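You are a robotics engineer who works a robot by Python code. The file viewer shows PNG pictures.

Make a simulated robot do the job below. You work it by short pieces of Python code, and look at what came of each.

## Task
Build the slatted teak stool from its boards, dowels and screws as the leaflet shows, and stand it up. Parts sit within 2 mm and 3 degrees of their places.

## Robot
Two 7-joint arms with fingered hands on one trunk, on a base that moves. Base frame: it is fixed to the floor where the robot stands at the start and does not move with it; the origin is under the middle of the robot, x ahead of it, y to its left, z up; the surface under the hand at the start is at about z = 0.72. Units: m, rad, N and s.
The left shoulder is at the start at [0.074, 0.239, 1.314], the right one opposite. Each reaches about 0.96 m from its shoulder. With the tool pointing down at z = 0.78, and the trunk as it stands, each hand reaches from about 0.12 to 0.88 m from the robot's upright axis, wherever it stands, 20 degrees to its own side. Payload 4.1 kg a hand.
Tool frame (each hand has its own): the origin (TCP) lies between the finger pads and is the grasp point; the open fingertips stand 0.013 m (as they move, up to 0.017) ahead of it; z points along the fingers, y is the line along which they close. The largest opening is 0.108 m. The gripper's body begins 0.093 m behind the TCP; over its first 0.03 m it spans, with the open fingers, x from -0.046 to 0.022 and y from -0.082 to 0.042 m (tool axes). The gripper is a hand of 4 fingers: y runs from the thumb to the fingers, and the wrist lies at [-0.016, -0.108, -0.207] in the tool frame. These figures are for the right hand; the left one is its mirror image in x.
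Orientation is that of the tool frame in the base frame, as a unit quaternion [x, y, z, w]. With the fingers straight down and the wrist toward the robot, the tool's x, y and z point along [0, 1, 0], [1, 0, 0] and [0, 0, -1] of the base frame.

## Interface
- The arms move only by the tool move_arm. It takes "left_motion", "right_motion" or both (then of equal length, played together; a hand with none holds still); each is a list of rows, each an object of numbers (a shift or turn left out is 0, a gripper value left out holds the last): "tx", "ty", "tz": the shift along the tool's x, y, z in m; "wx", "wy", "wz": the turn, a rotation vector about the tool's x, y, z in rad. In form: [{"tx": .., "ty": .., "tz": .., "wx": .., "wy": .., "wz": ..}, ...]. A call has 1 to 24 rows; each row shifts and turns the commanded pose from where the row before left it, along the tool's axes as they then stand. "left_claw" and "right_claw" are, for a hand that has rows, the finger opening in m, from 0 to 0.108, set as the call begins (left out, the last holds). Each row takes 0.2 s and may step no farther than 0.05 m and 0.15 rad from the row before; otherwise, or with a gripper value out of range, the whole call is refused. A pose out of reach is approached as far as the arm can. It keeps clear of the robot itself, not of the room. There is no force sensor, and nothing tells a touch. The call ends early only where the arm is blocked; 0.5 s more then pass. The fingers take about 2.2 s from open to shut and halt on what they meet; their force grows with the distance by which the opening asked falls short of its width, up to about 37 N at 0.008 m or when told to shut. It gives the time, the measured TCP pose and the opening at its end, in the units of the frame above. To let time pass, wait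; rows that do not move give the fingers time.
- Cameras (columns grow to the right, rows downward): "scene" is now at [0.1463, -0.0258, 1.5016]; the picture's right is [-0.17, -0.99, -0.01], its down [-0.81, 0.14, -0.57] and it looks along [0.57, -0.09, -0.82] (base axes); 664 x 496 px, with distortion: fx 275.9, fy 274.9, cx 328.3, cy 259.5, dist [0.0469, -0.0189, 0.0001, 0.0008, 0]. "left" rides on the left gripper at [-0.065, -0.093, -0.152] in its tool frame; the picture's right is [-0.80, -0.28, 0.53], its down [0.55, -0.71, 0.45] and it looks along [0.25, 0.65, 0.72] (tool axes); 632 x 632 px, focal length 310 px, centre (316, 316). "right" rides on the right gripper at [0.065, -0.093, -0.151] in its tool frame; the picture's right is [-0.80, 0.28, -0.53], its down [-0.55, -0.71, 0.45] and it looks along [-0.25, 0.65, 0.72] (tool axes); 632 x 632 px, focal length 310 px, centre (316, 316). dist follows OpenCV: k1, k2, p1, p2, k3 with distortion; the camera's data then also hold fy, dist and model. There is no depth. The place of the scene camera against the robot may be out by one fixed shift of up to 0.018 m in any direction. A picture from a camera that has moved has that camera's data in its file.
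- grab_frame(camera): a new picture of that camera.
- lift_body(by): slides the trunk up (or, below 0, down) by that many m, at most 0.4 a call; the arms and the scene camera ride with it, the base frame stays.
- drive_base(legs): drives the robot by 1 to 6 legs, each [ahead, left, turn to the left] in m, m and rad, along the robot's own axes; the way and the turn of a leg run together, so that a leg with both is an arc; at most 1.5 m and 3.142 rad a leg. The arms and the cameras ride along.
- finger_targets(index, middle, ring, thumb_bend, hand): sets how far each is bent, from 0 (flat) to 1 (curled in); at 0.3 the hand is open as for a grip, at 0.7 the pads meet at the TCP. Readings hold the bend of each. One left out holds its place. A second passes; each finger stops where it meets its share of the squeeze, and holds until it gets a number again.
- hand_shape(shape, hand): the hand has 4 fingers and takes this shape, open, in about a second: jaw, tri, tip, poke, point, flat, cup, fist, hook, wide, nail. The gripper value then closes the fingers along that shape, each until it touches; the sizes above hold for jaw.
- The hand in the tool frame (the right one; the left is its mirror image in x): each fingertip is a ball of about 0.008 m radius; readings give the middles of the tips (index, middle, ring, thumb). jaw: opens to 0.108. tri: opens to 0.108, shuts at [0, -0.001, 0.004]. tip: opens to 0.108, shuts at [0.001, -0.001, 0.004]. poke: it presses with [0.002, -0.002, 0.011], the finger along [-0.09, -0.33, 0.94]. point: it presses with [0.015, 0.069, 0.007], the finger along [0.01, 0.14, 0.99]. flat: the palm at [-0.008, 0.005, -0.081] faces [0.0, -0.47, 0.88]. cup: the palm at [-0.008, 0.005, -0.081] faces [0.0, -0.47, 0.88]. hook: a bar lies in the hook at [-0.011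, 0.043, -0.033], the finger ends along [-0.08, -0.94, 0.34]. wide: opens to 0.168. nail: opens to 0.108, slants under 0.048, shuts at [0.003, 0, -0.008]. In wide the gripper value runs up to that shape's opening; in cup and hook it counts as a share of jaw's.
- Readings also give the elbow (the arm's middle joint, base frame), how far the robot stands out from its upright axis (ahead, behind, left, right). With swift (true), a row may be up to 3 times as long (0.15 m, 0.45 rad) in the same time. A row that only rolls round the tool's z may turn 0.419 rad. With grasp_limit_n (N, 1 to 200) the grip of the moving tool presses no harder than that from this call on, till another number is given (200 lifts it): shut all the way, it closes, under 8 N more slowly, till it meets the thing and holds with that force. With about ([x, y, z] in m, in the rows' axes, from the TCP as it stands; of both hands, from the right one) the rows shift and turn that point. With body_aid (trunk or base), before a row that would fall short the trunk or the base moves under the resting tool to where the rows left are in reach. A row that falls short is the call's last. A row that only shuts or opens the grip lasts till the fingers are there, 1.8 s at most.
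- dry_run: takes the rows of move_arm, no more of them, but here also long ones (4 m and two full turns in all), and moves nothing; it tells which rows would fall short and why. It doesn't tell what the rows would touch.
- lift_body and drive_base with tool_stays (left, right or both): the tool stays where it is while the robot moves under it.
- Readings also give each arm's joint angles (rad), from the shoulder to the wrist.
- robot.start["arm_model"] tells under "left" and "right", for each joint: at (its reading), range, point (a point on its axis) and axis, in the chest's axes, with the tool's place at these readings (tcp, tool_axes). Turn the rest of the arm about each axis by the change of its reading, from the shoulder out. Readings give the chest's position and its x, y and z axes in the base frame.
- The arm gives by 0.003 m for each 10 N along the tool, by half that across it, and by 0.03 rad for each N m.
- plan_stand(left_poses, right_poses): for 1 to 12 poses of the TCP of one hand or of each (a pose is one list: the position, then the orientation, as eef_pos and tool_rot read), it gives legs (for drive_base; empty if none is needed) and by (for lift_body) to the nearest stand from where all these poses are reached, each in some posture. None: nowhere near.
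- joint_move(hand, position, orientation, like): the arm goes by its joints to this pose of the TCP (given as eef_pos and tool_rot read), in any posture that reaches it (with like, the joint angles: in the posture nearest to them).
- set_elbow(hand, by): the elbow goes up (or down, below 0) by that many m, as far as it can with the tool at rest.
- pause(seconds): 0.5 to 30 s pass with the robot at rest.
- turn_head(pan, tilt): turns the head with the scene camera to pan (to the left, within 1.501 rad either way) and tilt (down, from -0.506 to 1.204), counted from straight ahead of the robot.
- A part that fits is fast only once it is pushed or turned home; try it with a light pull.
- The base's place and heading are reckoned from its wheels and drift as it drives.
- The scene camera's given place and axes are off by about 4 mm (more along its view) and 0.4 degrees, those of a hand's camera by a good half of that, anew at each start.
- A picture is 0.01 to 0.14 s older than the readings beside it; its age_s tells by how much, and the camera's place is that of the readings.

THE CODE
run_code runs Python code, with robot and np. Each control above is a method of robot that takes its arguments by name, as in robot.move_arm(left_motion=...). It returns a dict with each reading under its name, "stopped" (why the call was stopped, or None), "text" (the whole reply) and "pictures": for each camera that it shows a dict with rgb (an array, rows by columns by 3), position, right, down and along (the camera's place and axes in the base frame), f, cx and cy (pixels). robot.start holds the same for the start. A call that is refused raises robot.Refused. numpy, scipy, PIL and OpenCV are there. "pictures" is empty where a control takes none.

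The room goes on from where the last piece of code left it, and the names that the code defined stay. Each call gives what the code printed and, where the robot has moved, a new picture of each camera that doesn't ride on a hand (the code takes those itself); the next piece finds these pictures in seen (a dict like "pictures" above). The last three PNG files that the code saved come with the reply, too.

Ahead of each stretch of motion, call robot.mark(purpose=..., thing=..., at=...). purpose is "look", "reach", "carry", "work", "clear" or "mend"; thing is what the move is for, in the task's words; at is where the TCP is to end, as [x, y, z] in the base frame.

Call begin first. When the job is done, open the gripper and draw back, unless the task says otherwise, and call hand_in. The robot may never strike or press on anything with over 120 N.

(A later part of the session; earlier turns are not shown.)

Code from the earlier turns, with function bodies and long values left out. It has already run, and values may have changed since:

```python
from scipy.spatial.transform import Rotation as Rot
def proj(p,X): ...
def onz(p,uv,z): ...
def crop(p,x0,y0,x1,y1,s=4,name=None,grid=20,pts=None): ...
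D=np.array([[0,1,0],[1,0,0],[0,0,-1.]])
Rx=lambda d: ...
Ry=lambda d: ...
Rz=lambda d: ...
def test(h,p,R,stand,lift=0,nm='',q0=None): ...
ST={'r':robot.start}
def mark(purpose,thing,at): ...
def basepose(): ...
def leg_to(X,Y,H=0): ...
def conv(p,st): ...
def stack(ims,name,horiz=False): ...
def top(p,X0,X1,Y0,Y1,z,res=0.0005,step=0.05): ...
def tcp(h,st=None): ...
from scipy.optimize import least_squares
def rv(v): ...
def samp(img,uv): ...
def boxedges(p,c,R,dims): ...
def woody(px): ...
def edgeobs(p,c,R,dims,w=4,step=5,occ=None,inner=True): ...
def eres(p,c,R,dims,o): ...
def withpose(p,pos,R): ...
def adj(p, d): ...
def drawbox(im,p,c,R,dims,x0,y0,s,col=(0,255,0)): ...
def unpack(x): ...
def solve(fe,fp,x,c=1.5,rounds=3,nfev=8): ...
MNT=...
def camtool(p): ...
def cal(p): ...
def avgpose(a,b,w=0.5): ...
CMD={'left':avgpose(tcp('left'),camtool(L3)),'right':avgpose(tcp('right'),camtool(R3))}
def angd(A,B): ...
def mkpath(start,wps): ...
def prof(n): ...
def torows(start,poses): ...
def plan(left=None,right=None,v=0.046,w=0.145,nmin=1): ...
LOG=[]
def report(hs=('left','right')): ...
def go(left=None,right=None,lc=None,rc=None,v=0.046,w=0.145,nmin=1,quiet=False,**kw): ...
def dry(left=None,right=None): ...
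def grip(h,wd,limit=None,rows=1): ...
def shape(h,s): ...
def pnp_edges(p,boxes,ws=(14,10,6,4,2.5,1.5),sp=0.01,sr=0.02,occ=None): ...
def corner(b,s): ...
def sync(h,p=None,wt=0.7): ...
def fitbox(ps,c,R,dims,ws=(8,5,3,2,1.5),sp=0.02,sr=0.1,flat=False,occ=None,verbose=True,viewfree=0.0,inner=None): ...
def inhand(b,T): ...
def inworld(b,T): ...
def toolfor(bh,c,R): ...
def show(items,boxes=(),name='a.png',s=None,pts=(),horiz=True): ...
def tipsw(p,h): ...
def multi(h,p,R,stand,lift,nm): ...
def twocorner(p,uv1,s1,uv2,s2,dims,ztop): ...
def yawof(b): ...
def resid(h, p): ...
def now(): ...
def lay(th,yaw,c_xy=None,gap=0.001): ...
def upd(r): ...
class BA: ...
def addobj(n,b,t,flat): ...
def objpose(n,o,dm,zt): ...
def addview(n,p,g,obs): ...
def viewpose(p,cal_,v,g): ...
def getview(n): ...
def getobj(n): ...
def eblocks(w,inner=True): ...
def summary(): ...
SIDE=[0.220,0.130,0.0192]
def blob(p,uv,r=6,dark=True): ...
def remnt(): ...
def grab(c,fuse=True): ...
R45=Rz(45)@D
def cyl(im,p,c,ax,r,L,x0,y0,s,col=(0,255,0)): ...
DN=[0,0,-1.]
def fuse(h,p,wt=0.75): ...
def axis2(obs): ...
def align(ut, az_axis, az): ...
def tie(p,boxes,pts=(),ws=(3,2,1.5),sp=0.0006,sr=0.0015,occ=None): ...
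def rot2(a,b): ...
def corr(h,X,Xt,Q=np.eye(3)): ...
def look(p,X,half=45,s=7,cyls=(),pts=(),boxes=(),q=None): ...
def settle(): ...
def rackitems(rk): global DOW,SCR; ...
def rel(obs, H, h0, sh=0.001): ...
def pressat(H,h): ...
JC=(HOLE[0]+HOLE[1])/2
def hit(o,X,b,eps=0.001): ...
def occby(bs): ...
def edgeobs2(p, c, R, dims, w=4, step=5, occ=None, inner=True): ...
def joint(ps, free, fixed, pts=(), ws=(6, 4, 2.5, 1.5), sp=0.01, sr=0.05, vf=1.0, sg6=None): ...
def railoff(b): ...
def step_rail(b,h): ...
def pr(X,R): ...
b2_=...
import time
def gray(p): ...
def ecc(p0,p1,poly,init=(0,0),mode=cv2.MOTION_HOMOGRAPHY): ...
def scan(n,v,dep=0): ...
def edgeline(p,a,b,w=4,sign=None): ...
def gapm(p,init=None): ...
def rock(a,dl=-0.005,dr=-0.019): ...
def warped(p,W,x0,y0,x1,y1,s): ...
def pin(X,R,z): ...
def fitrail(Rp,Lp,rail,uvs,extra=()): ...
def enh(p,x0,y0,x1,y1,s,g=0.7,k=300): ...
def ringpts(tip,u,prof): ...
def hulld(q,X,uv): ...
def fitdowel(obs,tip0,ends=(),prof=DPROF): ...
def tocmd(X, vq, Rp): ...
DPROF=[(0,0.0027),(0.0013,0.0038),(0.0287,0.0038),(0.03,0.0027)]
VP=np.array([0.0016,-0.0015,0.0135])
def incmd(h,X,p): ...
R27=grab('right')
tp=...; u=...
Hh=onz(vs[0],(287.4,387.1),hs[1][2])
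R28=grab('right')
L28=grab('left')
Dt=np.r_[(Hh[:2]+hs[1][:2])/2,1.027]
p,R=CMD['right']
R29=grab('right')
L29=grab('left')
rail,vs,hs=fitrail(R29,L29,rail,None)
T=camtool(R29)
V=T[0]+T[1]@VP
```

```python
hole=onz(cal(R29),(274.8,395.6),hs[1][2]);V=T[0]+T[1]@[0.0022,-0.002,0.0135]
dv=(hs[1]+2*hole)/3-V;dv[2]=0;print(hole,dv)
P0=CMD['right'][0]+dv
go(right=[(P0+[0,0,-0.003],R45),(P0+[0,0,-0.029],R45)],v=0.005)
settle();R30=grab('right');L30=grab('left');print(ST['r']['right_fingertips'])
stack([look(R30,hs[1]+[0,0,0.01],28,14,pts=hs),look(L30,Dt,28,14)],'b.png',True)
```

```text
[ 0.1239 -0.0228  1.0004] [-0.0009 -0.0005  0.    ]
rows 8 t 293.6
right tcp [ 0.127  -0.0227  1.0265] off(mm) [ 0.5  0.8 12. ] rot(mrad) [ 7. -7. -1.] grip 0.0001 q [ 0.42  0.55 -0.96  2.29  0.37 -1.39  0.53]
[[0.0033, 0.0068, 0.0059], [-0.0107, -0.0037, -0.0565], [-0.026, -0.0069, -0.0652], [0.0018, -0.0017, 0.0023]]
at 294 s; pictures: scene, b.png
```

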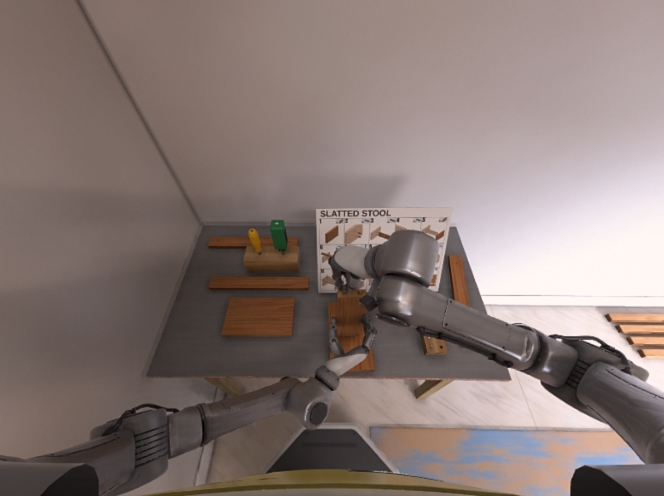

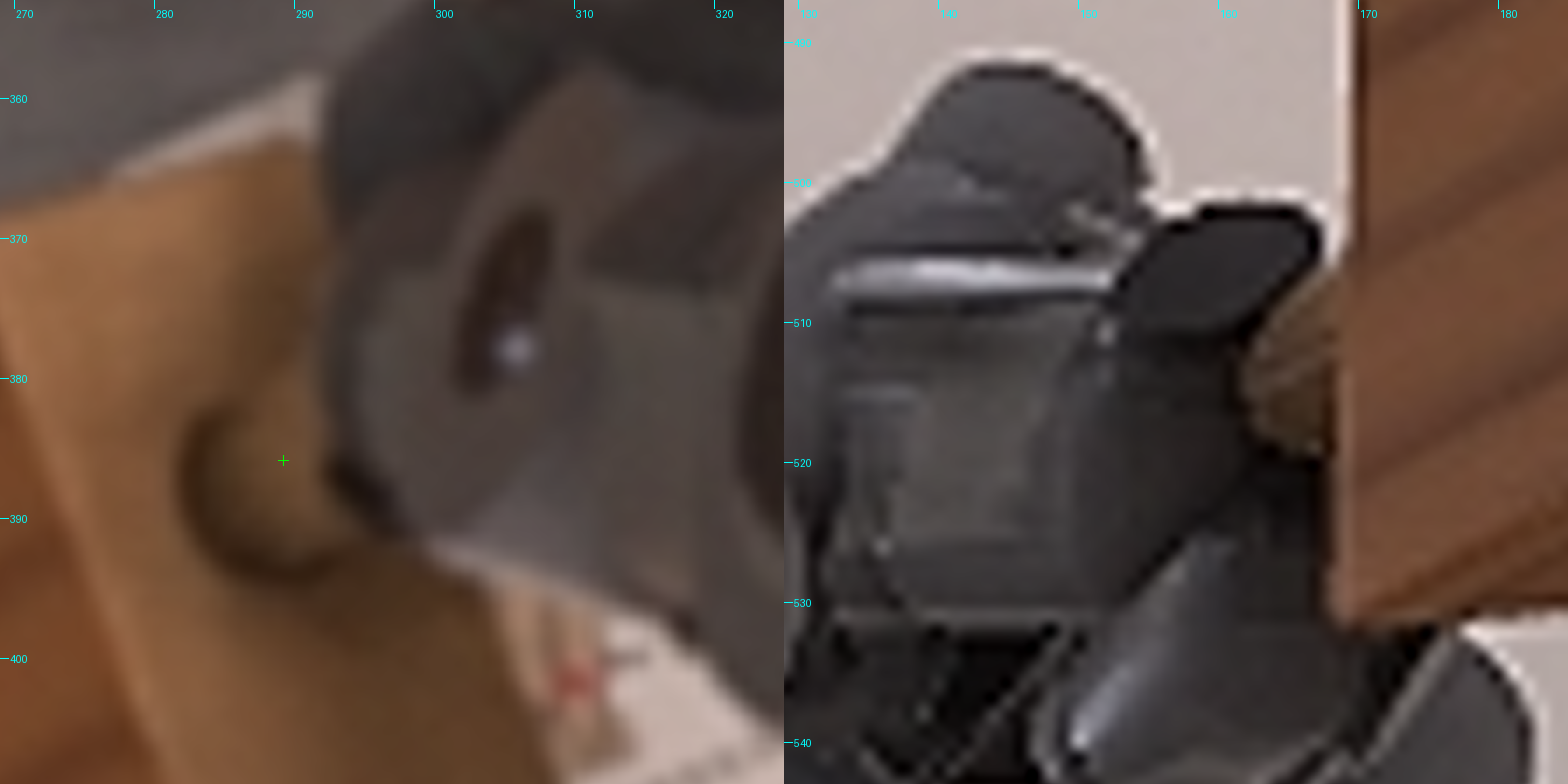

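```python
go(right=[(P0+[-0.0005,0,-0.0495],R45)],v=0.0045)
settle();R31=grab('right');print(ST['r']['right_fingertips'],camtool(R31)[0])
mark('clear','fourth dowel',P0+[0.01,-0.06,0.02])
go(right=[(P0+[0,0,-0.008],R45),(P0+[0.012,-0.06,0.02],R45)],nmin=6)
settle();R32=grab('right');L32=grab('left')
rail,vs,hs=fitrail(R32,L32,rail,None)
stack([look(R31,hs[1]+[0,0,0.01],28,10,pts=hs),look(R32,(hs[0]+hs[1])/2+[0,0,0.005],40,11,q=vs[0],cyls=[(h+[0,0,0.011],DN,0.0039,0.011) for h in hs])],'a.png',True)
```

```text
rows 6 t 295.3
right tcp [ 0.1274 -0.0214  1.0178] off(mm) [ 1.4  2.1 23.8] rot(mrad) [ 12. -17.  -1.] grip 0.0001 q [ 0.4   0.55 -0.96  2.27  0.35 -1.35  0.52]
[[0.0012, 0.0087, 0.0064], [-0.0106, -0.0044, -0.0542], [-0.0273, -0.0064, -0.063], [0.0023, -0.0009, 0.0008]] [ 0.1271 -0.022   1.0176]
rows 6 t 297.0
right tcp [ 0.1395 -0.0837  1.0652] off(mm) [ 1.  -0.2  1.7] rot(mrad) [ 4. -2. -1.] grip 0.0001 q [ 0.42  0.7  -0.81  2.4   0.55 -1.4   0.5 ]
joint shift [ 0.   0.2 -0.6] turn [-0.04 -0.01 -0.04] sd [0.48 0.47 0.49] [0.06 0.07 0.12] [(0, 0, 83, 0.28), (1, 0, 227, 0.13)] []
at 299 s; pictures: scene, a.png
```

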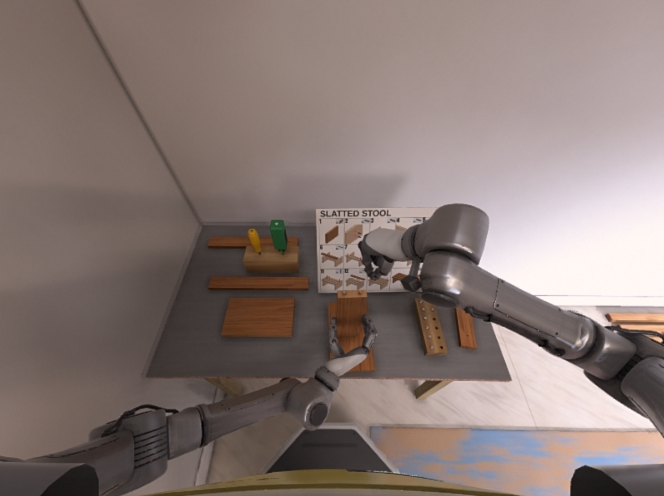

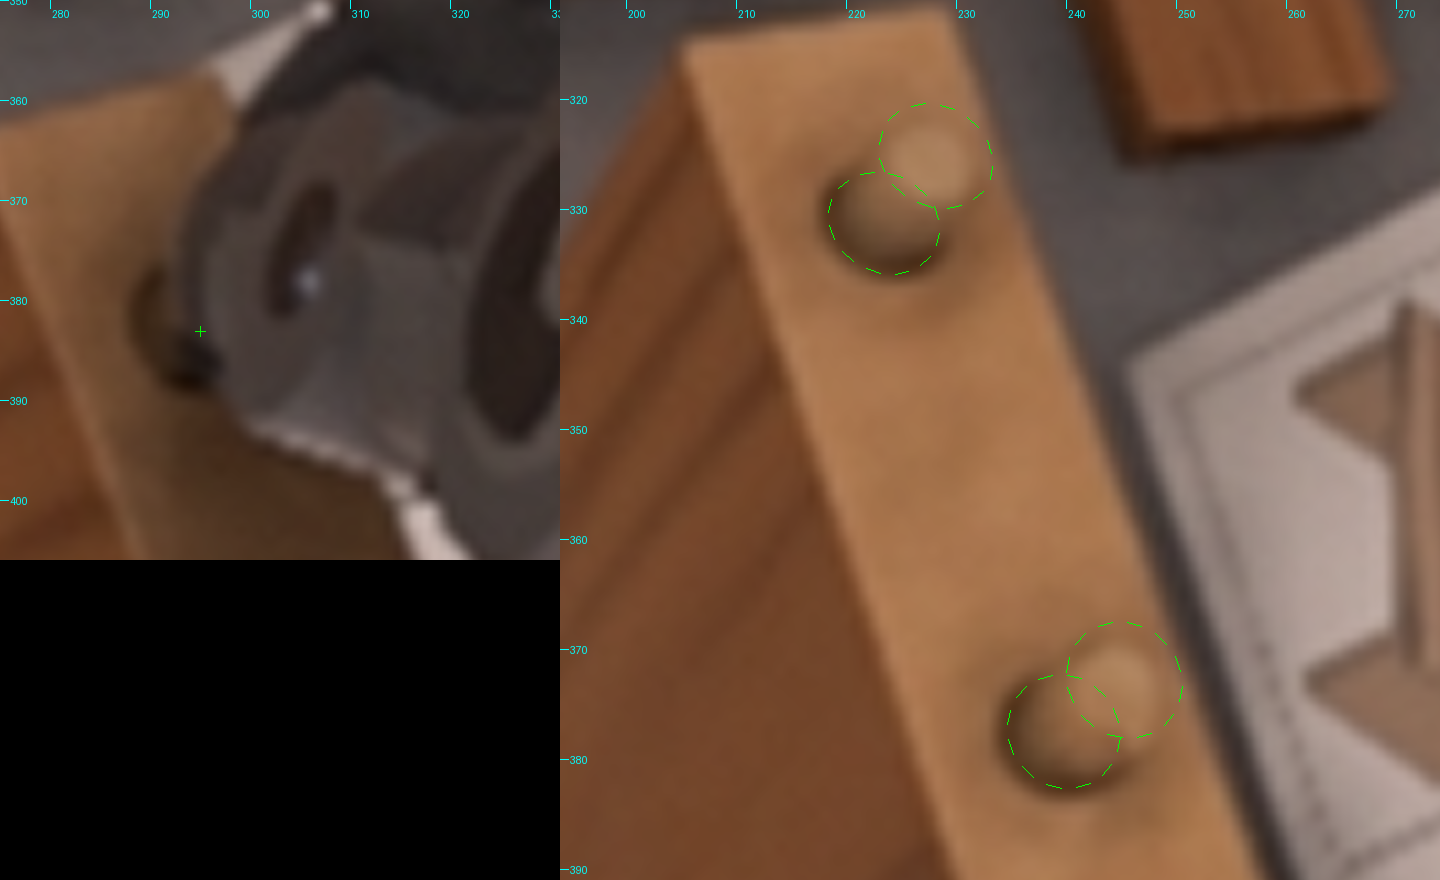

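```python
fuse('right',R32,0.7); sync('left',L32,0.8)
bB=getobj('B');print(bB)
for i,(h,c,m) in enumerate(LOG[:20]):
    if h=='left': print(i,np.round(c[0],4),np.round(Rot.from_matrix(c[1]@D.T).as_rotvec(degrees=True),1))
def vcam(h,T):
    m,M=MNT[h];p=withpose(R32 if h=='right' else L32,T[0]+T[1]@m,T[1]@M);return p
Hm=(hs[0]+hs[1])/2;stand=basepose();print(stand,Hm,ST['r']['chest position'],ST['r']['trunk travel left (down, up)'])
cor=[Hm+[sx*0.11,-0.01+sy*0.065,0.02] for sx in(-1,1) for sy in(-1,1)]
for pit,psi,P in((50,20,(0.125,-0.175,0.92)),(50,25,(0.12,-0.16,0.91)),(45,25,(0.13,-0.165,0.905)),(55,25,(0.11,-0.15,0.92))):
    R=Rz(psi)@Ry(-pit)@D;v=vcam('right',(np.array(P),R))
    print(pit,psi,'cam',np.round(v['position'],3),'dist',np.round(np.linalg.norm(v['position']-Hm),3),'dow',np.round(proj(v,np.array(hs)+[0,0,0.01])).tolist(),'B',np.round(proj(v,cor)).tolist(),'railfoot',np.round(proj(v,JC)))
    test('right',P,R,stand,0.1,q0=np.array(ST['r']['right_joint angles']))
test('left',Hm+[-0.008,-0.01,0.02],Rz(-90)@D,stand,0.1,'Btop');test('left',bB[0],D,stand,0.1,'Bpick')
```

```text
(array([0.1858, 0.2418, 0.7295]), array([[ 0.0042, -1.    , -0.    ],
       [ 1.    ,  0.0042, -0.    ],
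       [ 0.    , -0.    ,  1.    ]]), array([0.2203, 0.1302, 0.0193]))
0 [ 0.1121 -0.0828  0.8   ] [-0. -0. 13.]
2 [ 0.1128 -0.0841  0.7282] [ 0.  0. 13.]
3 [ 0.1205 -0.118   0.78  ] [-0.  -0.  13.2]
4 [ 0.1199 -0.1194  0.7282] [ 0.  -0.  13.5]
5 [ 0.1199 -0.1194  0.7442] [ 0.  -0.  13.5]
6 [ 0.0973 -0.1244  0.752 ] [ 0.1 -1.  13.1]
7 [ 0.0973 -0.1244  0.7277] [ 0.1 -1.  13.1]
8 [ 0.0973 -0.1244  0.7437] [ 0.1 -1.  13.1]
9 [ 0.1239 -0.15    0.8418] [-90.3  -0.8   1.6]
13 [0.1  0.13 0.87] [-55.   0.   0.]
[-0.334   0.0173  0.0007] [ 0.1256 -0.0409  0.9998] [0.5743, 0.4494, 1.4128] [-0.92, 0.02]
50 20 cam [-0.061 -0.175  0.946] dist 0.236 dow [[242.0, 161.0], [195.0, 130.0]] B [[306.0, -1.0], [-33.0, -188.0], [327.0, 246.0], [222.0, 179.0]] railfoot [-36. 500.]
 right [-0.44  0.23 -0.37  1.79 -0.25  0.22  0.32] err 0.000 0.00 margin 0.63 j2 elbow [-0.41 -0.29  1.06]
50 25 cam [-0.066 -0.176  0.936] dist 0.243 dow [[275.0, 172.0], [232.0, 146.0]] B [[344.0, 15.0], [59.0, -109.0], [354.0, 254.0], [253.0, 193.0]] railfoot [ 18. 490.]
 right [-0.41  0.31 -0.44  1.77 -0.15  0.25  0.27] err 0.000 0.00 margin 0.71 j2 elbow [-0.4  -0.32  1.07]
45 25 cam [-0.053 -0.18   0.946] dist 0.232 dow [[273.0, 144.0], [227.0, 115.0]] B [[331.0, -61.0], [5.0, -203.0], [362.0, 234.0], [257.0, 167.0]] railfoot [ 21. 465.]
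 right [-0.38  0.34 -0.45  1.79 -0.18  0.12  0.33] err 0.000 0.00 margin 0.72 j4 elbow [-0.38 -0.33  1.07]
55 25 cam [-0.077 -0.167  0.931] dist 0.248 dow [[277.0, 207.0], [235.0, 183.0]] B [[354.0, 86.0], [96.0, -28.0], [348.0, 279.0], [249.0, 223.0]] railfoot [ 14. 529.]
 right [-0.44  0.28 -0.44  1.76 -0.14  0.36  0.22] err 0.000 0.00 margin 0.68 j2 elbow [-0.41 -0.31  1.07]
Btop left [ 0.67  0.44 -1.02  2.07  0.94 -1.25 -0.14] err 0.000 0.00 margin 0.45 j4 elbow [0.   0.36 1.15]
Bpick left [-0.01  0.25 -0.5   1.39 -0.18 -0.72  0.68] err 0.000 0.00 margin 0.65 j2 elbow [-0.23  0.33  1.04]
at 299 s; pictures: none, as the robot has not moved
```

```python
RV=Rz(25)@Ry(-50)@D;PV=np.array([0.135,-0.16,0.91])
mark('clear','rail',PV)
go(left=[CMD['left']],right=[(np.array([0.14,-0.15,1.04]),Rz(38)@Ry(-12)@D)],lc=0.1,nmin=4,quiet=True)
RB=Rz(-0.2)@Ry(-1)@D
pB=bB[0]+[0.0,-0.008,0]
mark('reach','side B',np.r_[pB[:2],0.728])
pl=CMD['left'][0]
path=[(pl+[-0.045,0.004,0.003],CMD['left'][1]),(np.array([0.04,0.06,0.87]),Rz(-60)@Rx(55)@D),(np.array([0.13,0.2,0.85]),Rz(-15)@Rx(12)@D),(np.r_[pB[:2],0.79],RB)]
dry(left=path,right=[(PV,RV)])
```

```text
18 every row is in reach
left fingertips at the last pose, as now bent (base frame): [[1.057, 0.076, 0.788], [1.073, 0.086, 0.789], [1.088, 0.094, 0.793], [1.01, 0.182, 0.787]]
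right fingertips at the last pose, as now bent (base frame): [[0.679, -0.037, 0.91], [0.627, -0.016, 0.945], [0.612, -0.028, 0.948], [0.672, -0.033, 0.904]]
at 302 s; pictures: scene
```

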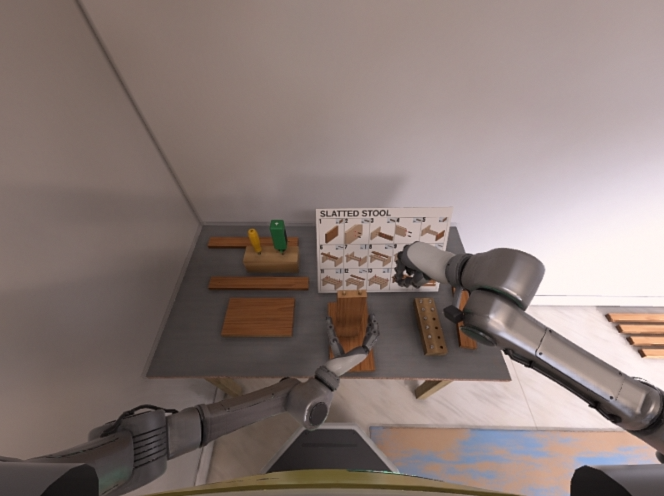

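```python
def boxd(X,b):
    l=np.abs((np.atleast_2d(X)-b[0])@b[1])-np.array(b[2])/2
    return np.linalg.norm(np.maximum(l,0),axis=1)+np.minimum(l.max(1),0)
def handpts(h,op=0.108):
    m=-1 if h=='left' else 1;o=op/2+0.008
    P=[(x,o,0.004) for x in(0.009,-0.01,-0.028)]+[(x,o+0.012,-0.04) for x in(0.015,-0.04)]+[(x,0.045,-0.085) for x in(0.018,-0.043)]+[(-0.005,-o,0.003),(-0.005,-o-0.004,-0.04),(0.015,-0.074,-0.1),(-0.04,-0.074,-0.1),(0.065,-0.093,-0.151),(0.08,-0.1,-0.16),(-0.016,-0.108,-0.207),(-0.016,-0.145,-0.19),(0.02,-0.108,-0.2),(-0.05,-0.108,-0.2)]
    return np.array(P)*[m,1,1]
def clear(h,path,boxes,op=0.108,extra=None):
    f=mkpath(CMD[h],path);ps=f(np.linspace(0,1,60));out=[]
    for b in boxes:
        d=[boxd(p+(handpts(h,op) if extra is None else extra)@R.T,b).min()-(0.008 if extra is None else 0) for p,R in ps];out.append((round(min(d),3),int(np.argmin(d))))
    return out
A_=(np.r_[b2_[0][:2],0.7296],b2_[1],SIDE)
cl=clear('left',path,[rail,A_],0.1);print(cl)
f=mkpath(CMD['left'],path);print([round(boxd(p+handpts('left',0.1)@R.T,rail).min()-0.008,3) for p,R in f(np.linspace(0,1,20))])
if cl[0][0]>0.008:
    go(left=path,right=[(PV,RV)])
    shape('left','wide')
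    settle();L33=grab('left');R33=grab('right');fuse('left',L33,0.7);fuse('right',R33,0.6)
    (bB2,),vs=joint([L33],[bB],[],ws=(5,3,2,1.5),sg6=[0.003,0.003,0.0003,0.002,0.002,0.02])
    show([(L33,(0,0,632,632),1.3),(R33,(0,0,632,632),1.3)],boxes=[bB2,rail],name='a.png');print(bB2)
```

```text
[(np.float64(0.013), 0), (np.float64(0.067), 0)]
[np.float64(0.013), np.float64(0.036), np.float64(0.038), np.float64(0.037), np.float64(0.036), np.float64(0.033), np.float64(0.029), np.float64(0.027), np.float64(0.035), np.float64(0.038), np.float64(0.047), np.float64(0.05), np.float64(0.063), np.float64(0.083), np.float64(0.1), np.float64(0.122), np.float64(0.146), np.float64(0.154), np.float64(0.152), np.float64(0.156)]
rows 18 t 308.4
left tcp [0.1855 0.2351 0.7921] off(mm) [-0.3  1.3  2.1] rot(mrad) [-1.  1. -0.] grip 0.1006 q [-0.06  0.2  -0.41  1.63 -0.14 -0.89  0.52]
right tcp [ 0.1352 -0.1597  0.9098] off(mm) [ 0.2  0.3 -0.2] rot(mrad) [-4.  1.  5.] grip 0.0001 q [-0.36  0.33 -0.46  1.8  -0.    0.19  0.14]
left wide 0.1566 [[-0.0082, 0.0906, -0.0174], [0.0101, 0.0901, -0.0173], [0.0271, 0.0903, -0.0216], [0.0102, -0.0895, -0.0146]]
joint shift [0.2 0.1 0.1] turn [ 0.01 -0.05 -0.04] sd [0.64 0.65 0.27] [0.09 0.09 0.08] [(0, 0, 182, 0.06)] []
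(array([0.186 , 0.2418, 0.7296]), array([[ 0.005 , -1.    , -0.0009],
       [ 1.    ,  0.005 , -0.0002],
       [ 0.0002, -0.0009,  1.    ]]), array([0.2203, 0.1302, 0.0193]))
at 311 s; pictures: scene, a.png
```

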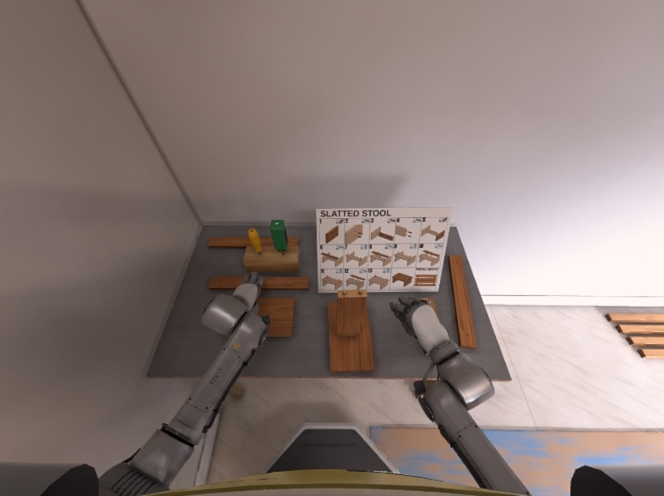

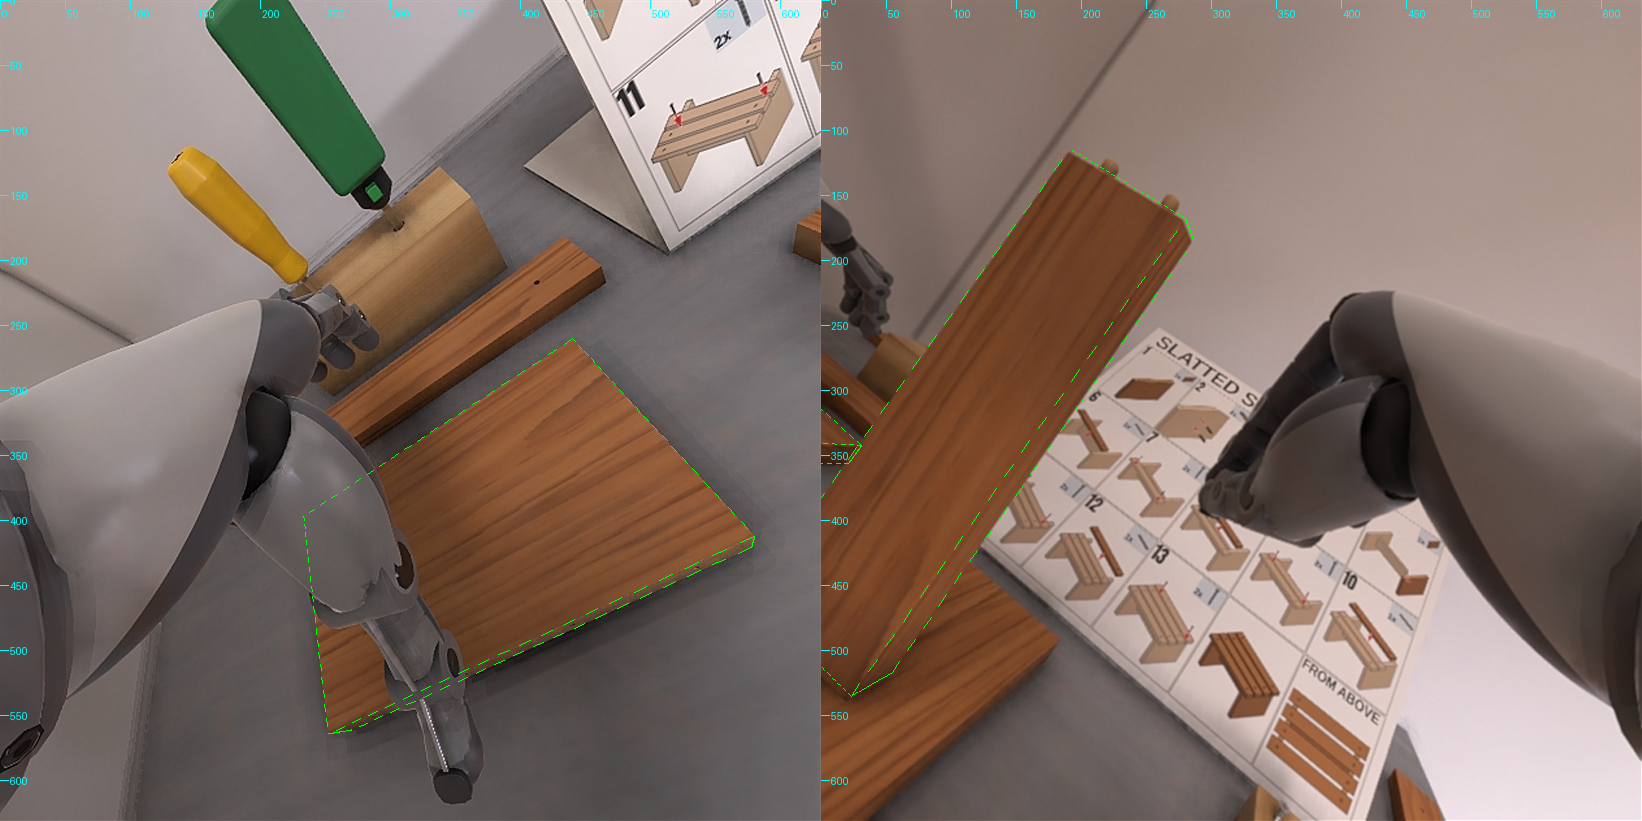

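```python
bB=bB2;pB=np.r_[bB[0][0]-0.0003,bB[0][1]-0.009,0.7277]
go(left=[(pB,RB)],lc=0.152,nmin=6)
print(ST['r']['left_fingertips'])
grip('left',0.112,limit=200);time.sleep(0.9)
L34=grab('left')
mark('carry','side B',Hm+[-0.009,-0.01,0.02])
go(left=[(pB+[0,0,0.016],RB)],v=0.006)
settle();L35=grab('left');print(ST['r']['left_fingertips'],ST['r']['left_grip_width'])
(b35,),vs=joint([L35],[(bB[0]+[0,0,0.015],bB[1],bB[2])],[],ws=(8,5,3,2,1.5))
T=camtool(L35);print(inhand(b35,T))
show([(L35,(0,0,632,632),1.3)],boxes=[b35],name='a.png')
```

```text
rows 6 t 315.8
left tcp [0.1867 0.2327 0.7277] off(mm) [ 1.  -0.2  0. ] rot(mrad) [-1.  1. -0.] grip 0.1501 q [-0.01  0.22 -0.48  1.38 -0.21 -0.69  0.66]
[[-0.0087, 0.0838, -0.0122], [0.01, 0.0827, -0.0111], [0.027, 0.0846, -0.0151], [0.0103, -0.0843, -0.0125]]
left grip 0.1307 bend [0.26, 0.26, 0.26, 0.02] tips [[-0.009, 0.0699, -0.0006], [0.0105, 0.0686, 0.0007], [0.0272, 0.0709, -0.0036], [0.0086, -0.0753, -0.004]]
rows 3 t 320.2
left tcp [0.1852 0.231  0.7439] off(mm) [-0.5 -1.8  0.2] rot(mrad) [ 1. -2.  1.] grip 0.1298 q [-0.02  0.23 -0.48  1.44 -0.19 -0.74  0.65]
[[-0.0088, 0.0685, 0.0002], [0.0105, 0.0686, 0.0007], [0.0271, 0.0692, -0.0042], [0.0093, -0.0725, -0.0041]] 0.1298
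joint shift [-1.1 -1.7 -3.6] turn [2.06 0.57 0.9 ] sd [0.64 0.65 0.62] [0.12 0.13 0.08] [(0, 0, 136, 0.29)] []
(array([ 0.0089, -0.0006,  0.0026]), array([[ 0.9992, -0.0137, -0.0363],
       [-0.0127, -0.9996,  0.0266],
       [-0.0366, -0.0261, -0.999 ]]), array([0.2203, 0.1302, 0.0193]))
at 321 s; pictures: scene, a.png
```

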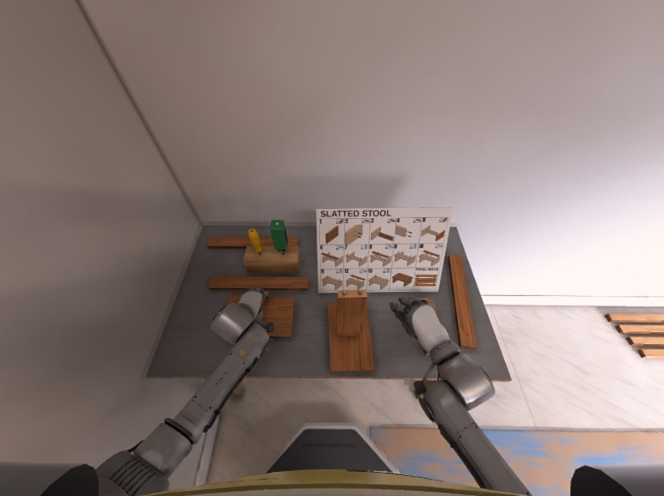

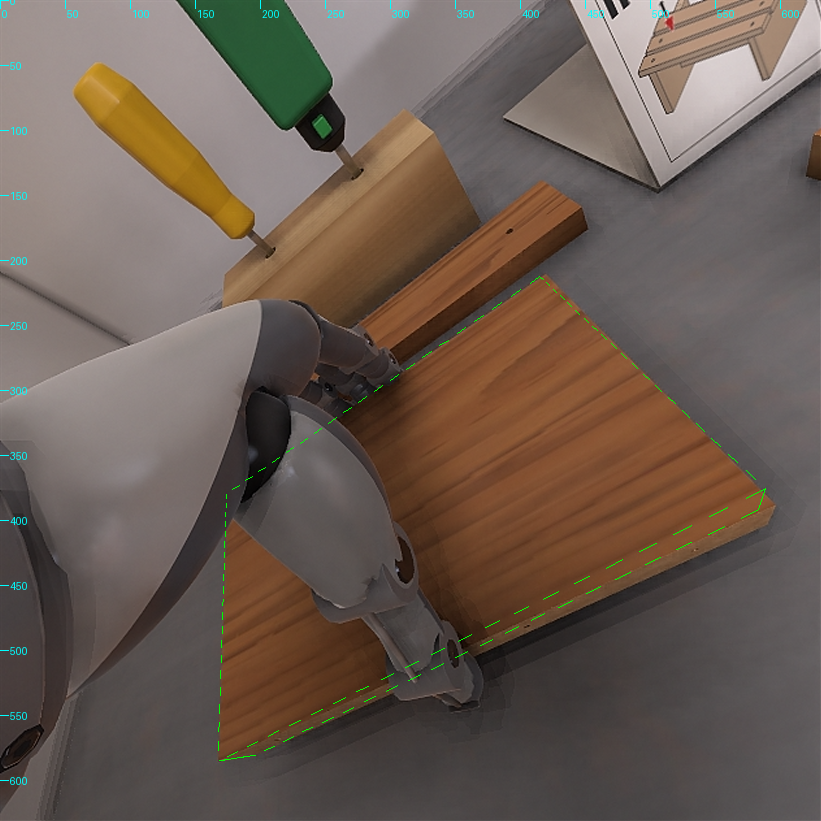

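```python
def cornerfit(obs,b,sp=0.02,sr=0.2):
    c,R,d=b;B=lambda x:(c+x[:3],rv(x[3:])@R,d)
    f=lambda x:np.concatenate([(proj(q,B(x)[0]+B(x)[1]@(np.array(s)*np.array(d)/2))-uv)/0.7 for q,s,uv in obs]+[x[:3]/sp,x[3:]/sr])
    s=least_squares(f,np.zeros(6),x_scale=[1e-3]*3+[1e-2]*3);print('corner res',np.round(s.fun[:-6]*0.7,1));return B(s.x)
q=cal(L35)
b0=cornerfit([(q,(-1,-1,1),(419.5,210.5)),(q,(-1,1,1),(595.5,388)),(q,(1,1,1),(168,584.5)),(q,(-1,1,-1),(590,403))],(bB[0]+[0,0,0.015],bB[1],bB[2]))
(b35,),vs=joint([L35],[b0],[],ws=(2.5,1.5,1.2))
T=camtool(L35);print(b35,inhand(b35,T))
(b34,),_=joint([L34],[bB],[],ws=(4,2.5,1.5,1.2));print(inhand(b34,camtool(L34)))
show([(L35,(130,180,632,632),1.9)],boxes=[b35],name='a.png')
```

```text
corner res [-0.3  0.2  0.2  0.3 -0.1 -0.2  0.  -0.3]
joint shift [-0.3 -0.   0.6] turn [0.02 0.04 0.07] sd [0.64 0.65 0.63] [0.12 0.12 0.08] [(0, 0, 273, 0.13)] []
(array([0.1826, 0.2402, 0.7427]), array([[ 0.015 , -0.9999,  0.0007],
       [ 0.9998,  0.015 , -0.0152],
       [ 0.0152,  0.0009,  0.9999]]), array([0.2203, 0.1302, 0.0193])) (array([ 0.0091, -0.0029,  0.0008]), array([[ 0.9998,  0.0122, -0.0153],
       [ 0.0125, -0.9998,  0.0179],
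       [-0.0151, -0.0181, -0.9997]]), array([0.2203, 0.1302, 0.0193]))
joint shift [-0.7 -1.  -0.5] turn [0.52 0.17 0.06] sd [0.64 0.65 0.62] [0.12 0.14 0.08] [(0, 0, 164, 0.19)] []
(array([ 0.0087, -0.0017,  0.0003]), array([[ 1.    ,  0.0007, -0.0088],
       [ 0.0009, -0.9998,  0.0209],
       [-0.0088, -0.0209, -0.9997]]), array([0.2203, 0.1302, 0.0193]))
at 321 s; pictures: a.png
```

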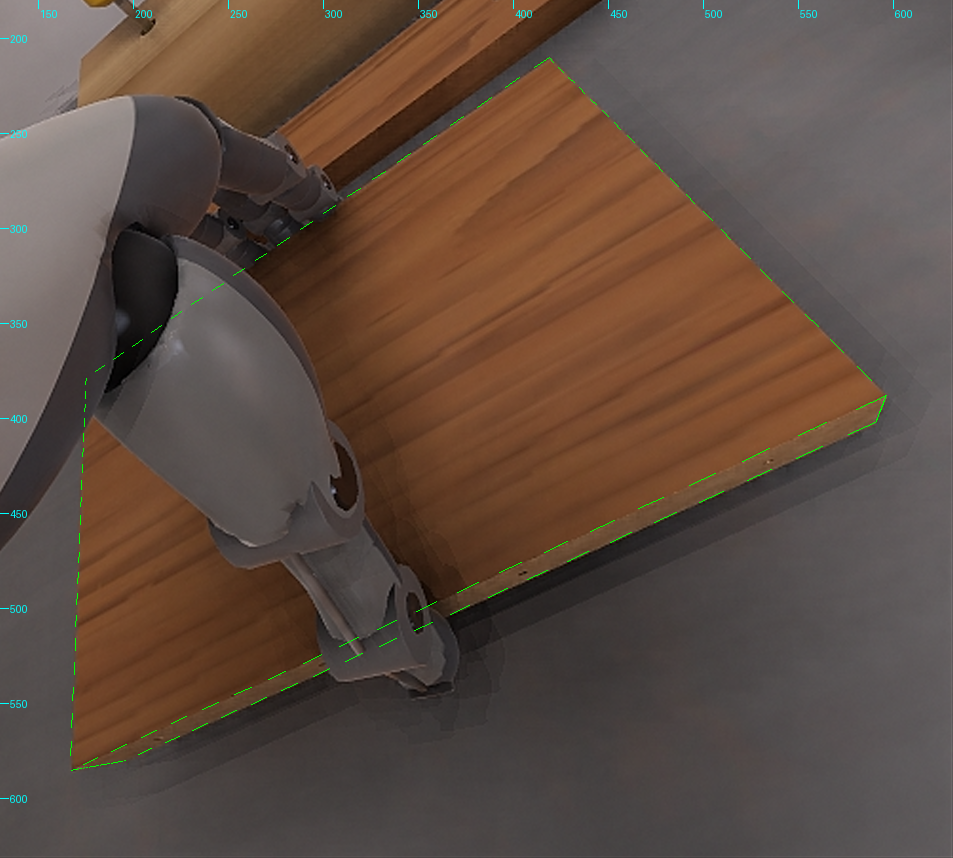

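```python
fuse('left',L35,0.5)
Bh=inhand(b35,T);Bh=(Bh[0],Bh[1],SIDE)
(rail,),vs=joint([R33],[rail],[],ws=(4,2.5,1.5),sg6=[0.002,0.002,0.0005,0.004,0.004,0.01]);print(rail)
def Btarget(rail,gap):
    RBt=np.stack([-rail[1][:,2],rail[1][:,1],rail[1][:,0]],1)
    return rail[0]+rail[1]@[0.13+0.0096+gap,-0.010,0],RBt
cB,RBt=Btarget(rail,0.018);Th=toolfor(Bh,cB,RBt);print(cB,RBt,Th)
Rt=lambda a:Rz(a)@Rz(88)@Th[1]
path=[(np.array([0.182,0.232,0.84]),Rz(-6)@CMD['left'][1]),(np.array([0.16,0.2,0.99]),Rt(-38)),(np.array([0.13,0.08,1.055]),Rt(-72)),(Th[0]+[0,0.02,0.02],Rt(-86)),Th]
Bp=np.array([Bh[0]+Bh[1]@(np.array([a,b,c])*SIDE/2) for a in np.linspace(-1,1,12) for b in np.linspace(-1,1,8) for c in(-1,1)])
print(clear('left',path,[(rail[0]+[0,0,0.005],rail[1],[0.271,0.07,0.0192])],extra=Bp));dry(left=path)
```

```text
joint shift [ 1.8  1.7 -0.1] turn [-0.12  0.13  0.7 ] sd [0.64 0.63 0.4 ] [0.1  0.12 0.17] [(0, 0, 202, 0.1)] []
(array([ 0.1278, -0.0391,  0.8697]), array([[-0.0008, -0.0524, -0.9986],
       [ 0.0011,  0.9986, -0.0524],
       [ 1.    , -0.0012, -0.0007]]), [0.26, 0.07, 0.0192])
[ 0.1282 -0.0489  1.0273] [[ 0.9986 -0.0524 -0.0008]
 [ 0.0524  0.9986  0.0011]
 [ 0.0007 -0.0012  1.    ]] (array([ 0.1194, -0.0523,  1.0283]), array([[ 0.9978,  0.0649, -0.0133],
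       [ 0.0646, -0.9977, -0.02  ],
       [-0.0146,  0.0191, -0.9997]]))
[(np.float64(0.008), 59)]
16 every row is in reach
left fingertips at the last pose, as now bent (base frame): [[0.695, 0.003, 1.029], [0.705, -0.012, 1.029], [0.716, -0.027, 1.034], [0.82, 0.07, 1.029]]
at 324 s; pictures: scene
```

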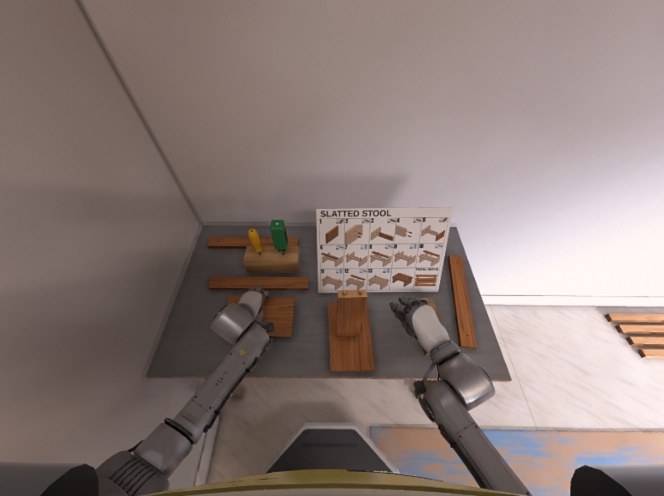

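```python
go(left=path,v=0.036,w=0.12)
settle();L36=grab('left');R36=grab('right');S36=grab('scene');print(ST['r']['left_fingertips'])
b36=inworld(Bh,camtool(L36))
show([(L36,(0,0,632,632),1.3),(R36,(0,0,420,420),2)],boxes=[b36,rail],name='a.png')
```

```text
rows 20 t 331.0
left tcp [ 0.118  -0.0521  1.0285] off(mm) [-1.4  0.2  0.2] rot(mrad) [-2. -3.  7.] grip 0.1297 q [ 0.62  0.42 -0.96  2.11  0.89 -1.29 -0.09]
[[-0.0088, 0.068, 0.0001], [0.009, 0.0678, 0.0012], [0.0271, 0.0692, -0.0042], [0.0085, -0.0719, -0.0042]]
at 333 s; pictures: scene, a.png
```

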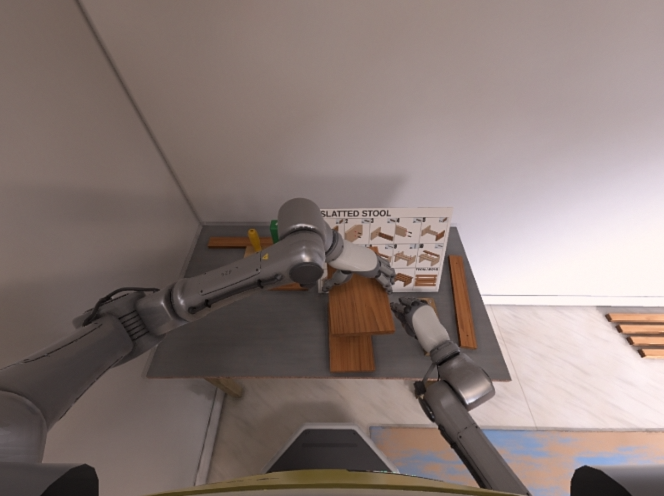

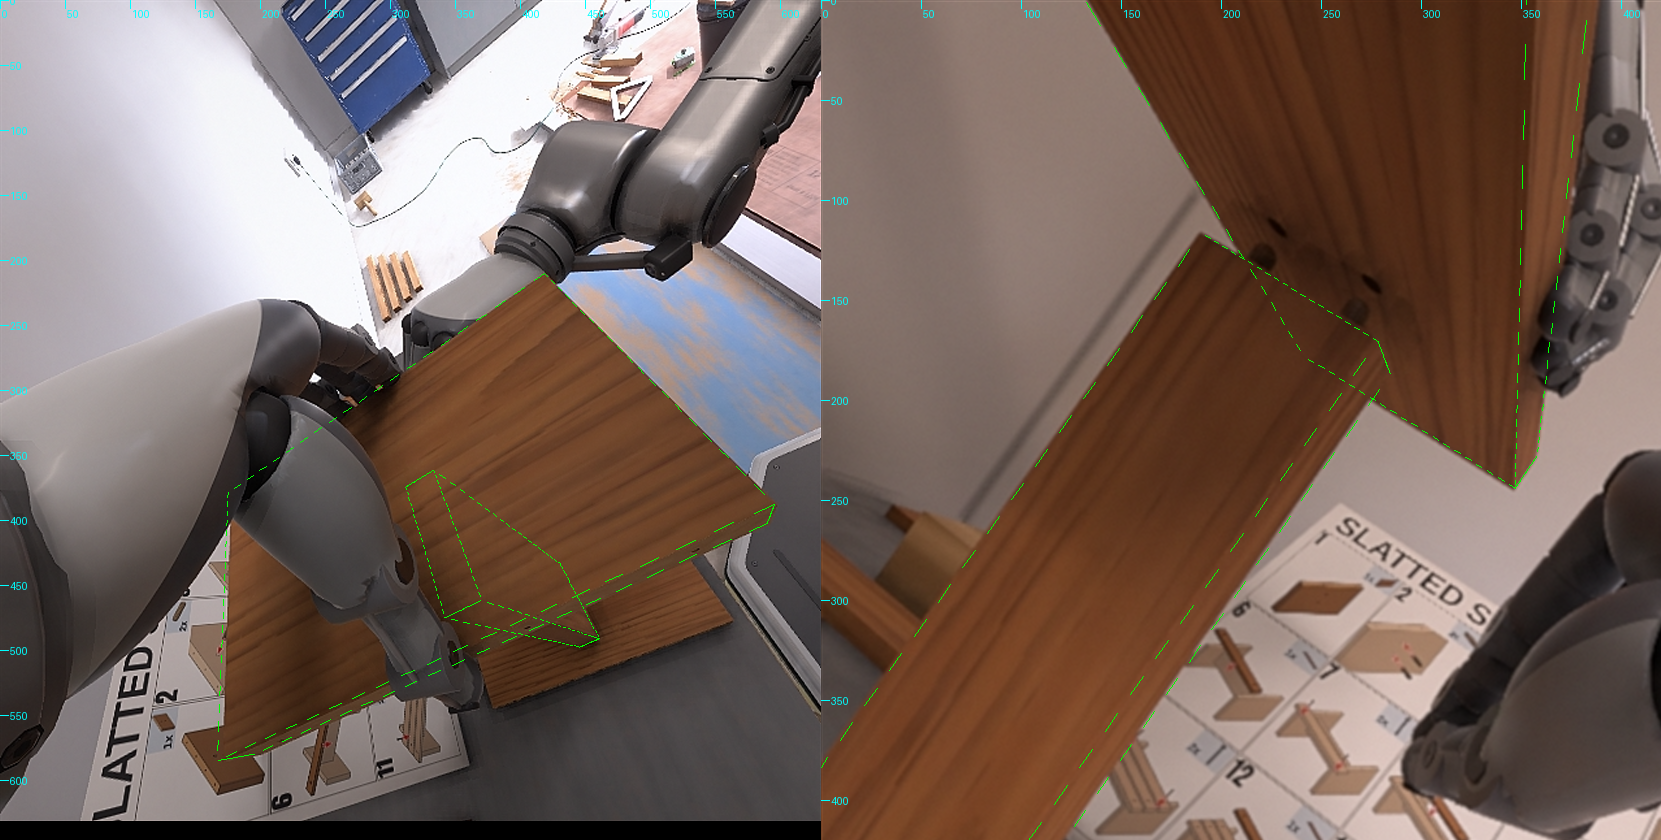

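```python
def joint2(ps,bodies,pts=(),ws=(4,2.5,1.5),sgs=None,vf=1.0,extra_occ=None,quiet=False):
    qs=[cal(p) for p in ps];nb=len(bodies);x=np.zeros(6*nb+6*len(ps))
    sgs=sgs or [[0.01]*3+[0.05]*3]*nb
    sg=np.concatenate([np.array(s,float) for s in sgs]+[np.r_[[0.0006]*3,[0.0013]*3]*vf*(2.5 if p['cam']=='scene' else 1) for p in ps])
    def mv(x,i,X): c0=bodies[i][0][0];return c0+x[6*i:6*i+3]+rv(x[6*i+3:6*i+6])@(X-c0)
    def B(x): return [[(mv(x,i,b[0]),rv(x[6*i+3:6*i+6])@b[1],b[2]) for b in bd] for i,bd in enumerate(bodies)]
    V=lambda x,j:adj(qs[j],x[6*nb+6*j:6*nb+6*j+6])
    for w in ws:
        allb=sum(B(x),[]);O=[]
        for j in range(len(qs)):
            for k,b in enumerate(allb):
                o=edgeobs(V(x,j),*b,w=w,inner=w<5,occ=occby([a for i,a in enumerate(allb) if i!=k]+list(extra_occ or [])))
                if len(o): O.append((j,k,o,0.4*np.sqrt(max(1,len(o)/80))))
        def fe(x):
            allb=sum(B(x),[]);vs=[V(x,j) for j in range(len(qs))]
            return np.concatenate([eres(vs[j],*allb[k],o)/s for j,k,o,s in O])
        fp=lambda x:np.concatenate([x/sg]+[(proj(V(x,j),mv(x,i,X))-uv)/s for j,i,X,uv,s in pts])
        x,s=solve(fe,fp,x,c=w/1.5,rounds=2)
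    allb=sum(B(x),[])
    if not quiet:
        for i in range(nb): print('body',i,'shift',np.round(x[6*i:6*i+3]*1e3,1),'turn',np.round(np.degrees(x[6*i+3:6*i+6]),2))
        print([(j,k,len(o),round(float(np.median(np.abs(eres(V(x,j),*allb[k],o)))),2)) for j,k,o,_ in O],[np.round(proj(V(x,j),mv(x,i,X))-uv,1).tolist() for j,i,X,uv,_ in pts])
    return B(x),[V(x,j) for j in range(len(qs))]
def frameA(rail):
    return (rail[0]+rail[1]@[-0.1396,-0.010,0],np.stack([-rail[1][:,2],rail[1][:,1],rail[1][:,0]],1),SIDE)
holesB=lambda b:[b[0]+b[1]@[0,y,-0.0096] for y in(-0.009,0.029)]
dowT=lambda r,h=0.0105:[r[0]+r[1]@[0.13+h,y,0] for y in(-0.019,0.019)]
((b36,),(rail,A_)),vs=joint2([L36,R36],[[b36],[rail,frameA(rail)]],sgs=[[0.003]*3+[0.02]*3,[0.003,0.003,0.0005,0.004,0.004,0.02]])
def ovl(p,q,x0,y0,x1,y1,s,pts=(),cyls=(),boxes=(),g=0.6,k=330):
    a=p['rgb'].astype(float);a=np.clip((a/255)**g*k,0,255).astype(np.uint8);im=crop(a,x0,y0,x1,y1,s,grid=10 if s<12 else 5,pts=[proj(q,x) for x in pts])
    for c in cyls: cyl(im,q,*c,x0,y0,s)
    for b in boxes: drawbox(im,q,*b,x0,y0,s)
    return im
stack([ovl(R36,vs[1],195,90,295,180,10,pts=holesB(b36),cyls=[(d,DN,0.0028,0) for d in dowT(rail)]),ovl(L36,vs[0],340,400,580,560,3.5,boxes=[rail,A_])],'a.png',True)
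print([(h-d)*1e3 for h,d in zip(holesB(b36),dowT(rail))])
```

```text
body 0 shift [-1.2 -0.1 -0.3] turn [-0.2   0.78  0.05]
body 1 shift [-1.8 -0.5 -0. ] turn [-0.49  0.43 -1.17]
[(0, 0, 203, 0.13), (0, 1, 12, 0.25), (0, 2, 56, 0.13), (1, 0, 105, 0.08), (1, 1, 191, 0.36), (1, 2, 79, 0.22)] []
[array([-1.098 , -0.1637,  6.6196]), array([-2.1235, -0.2096,  6.7421])]
at 333 s; pictures: a.png
```

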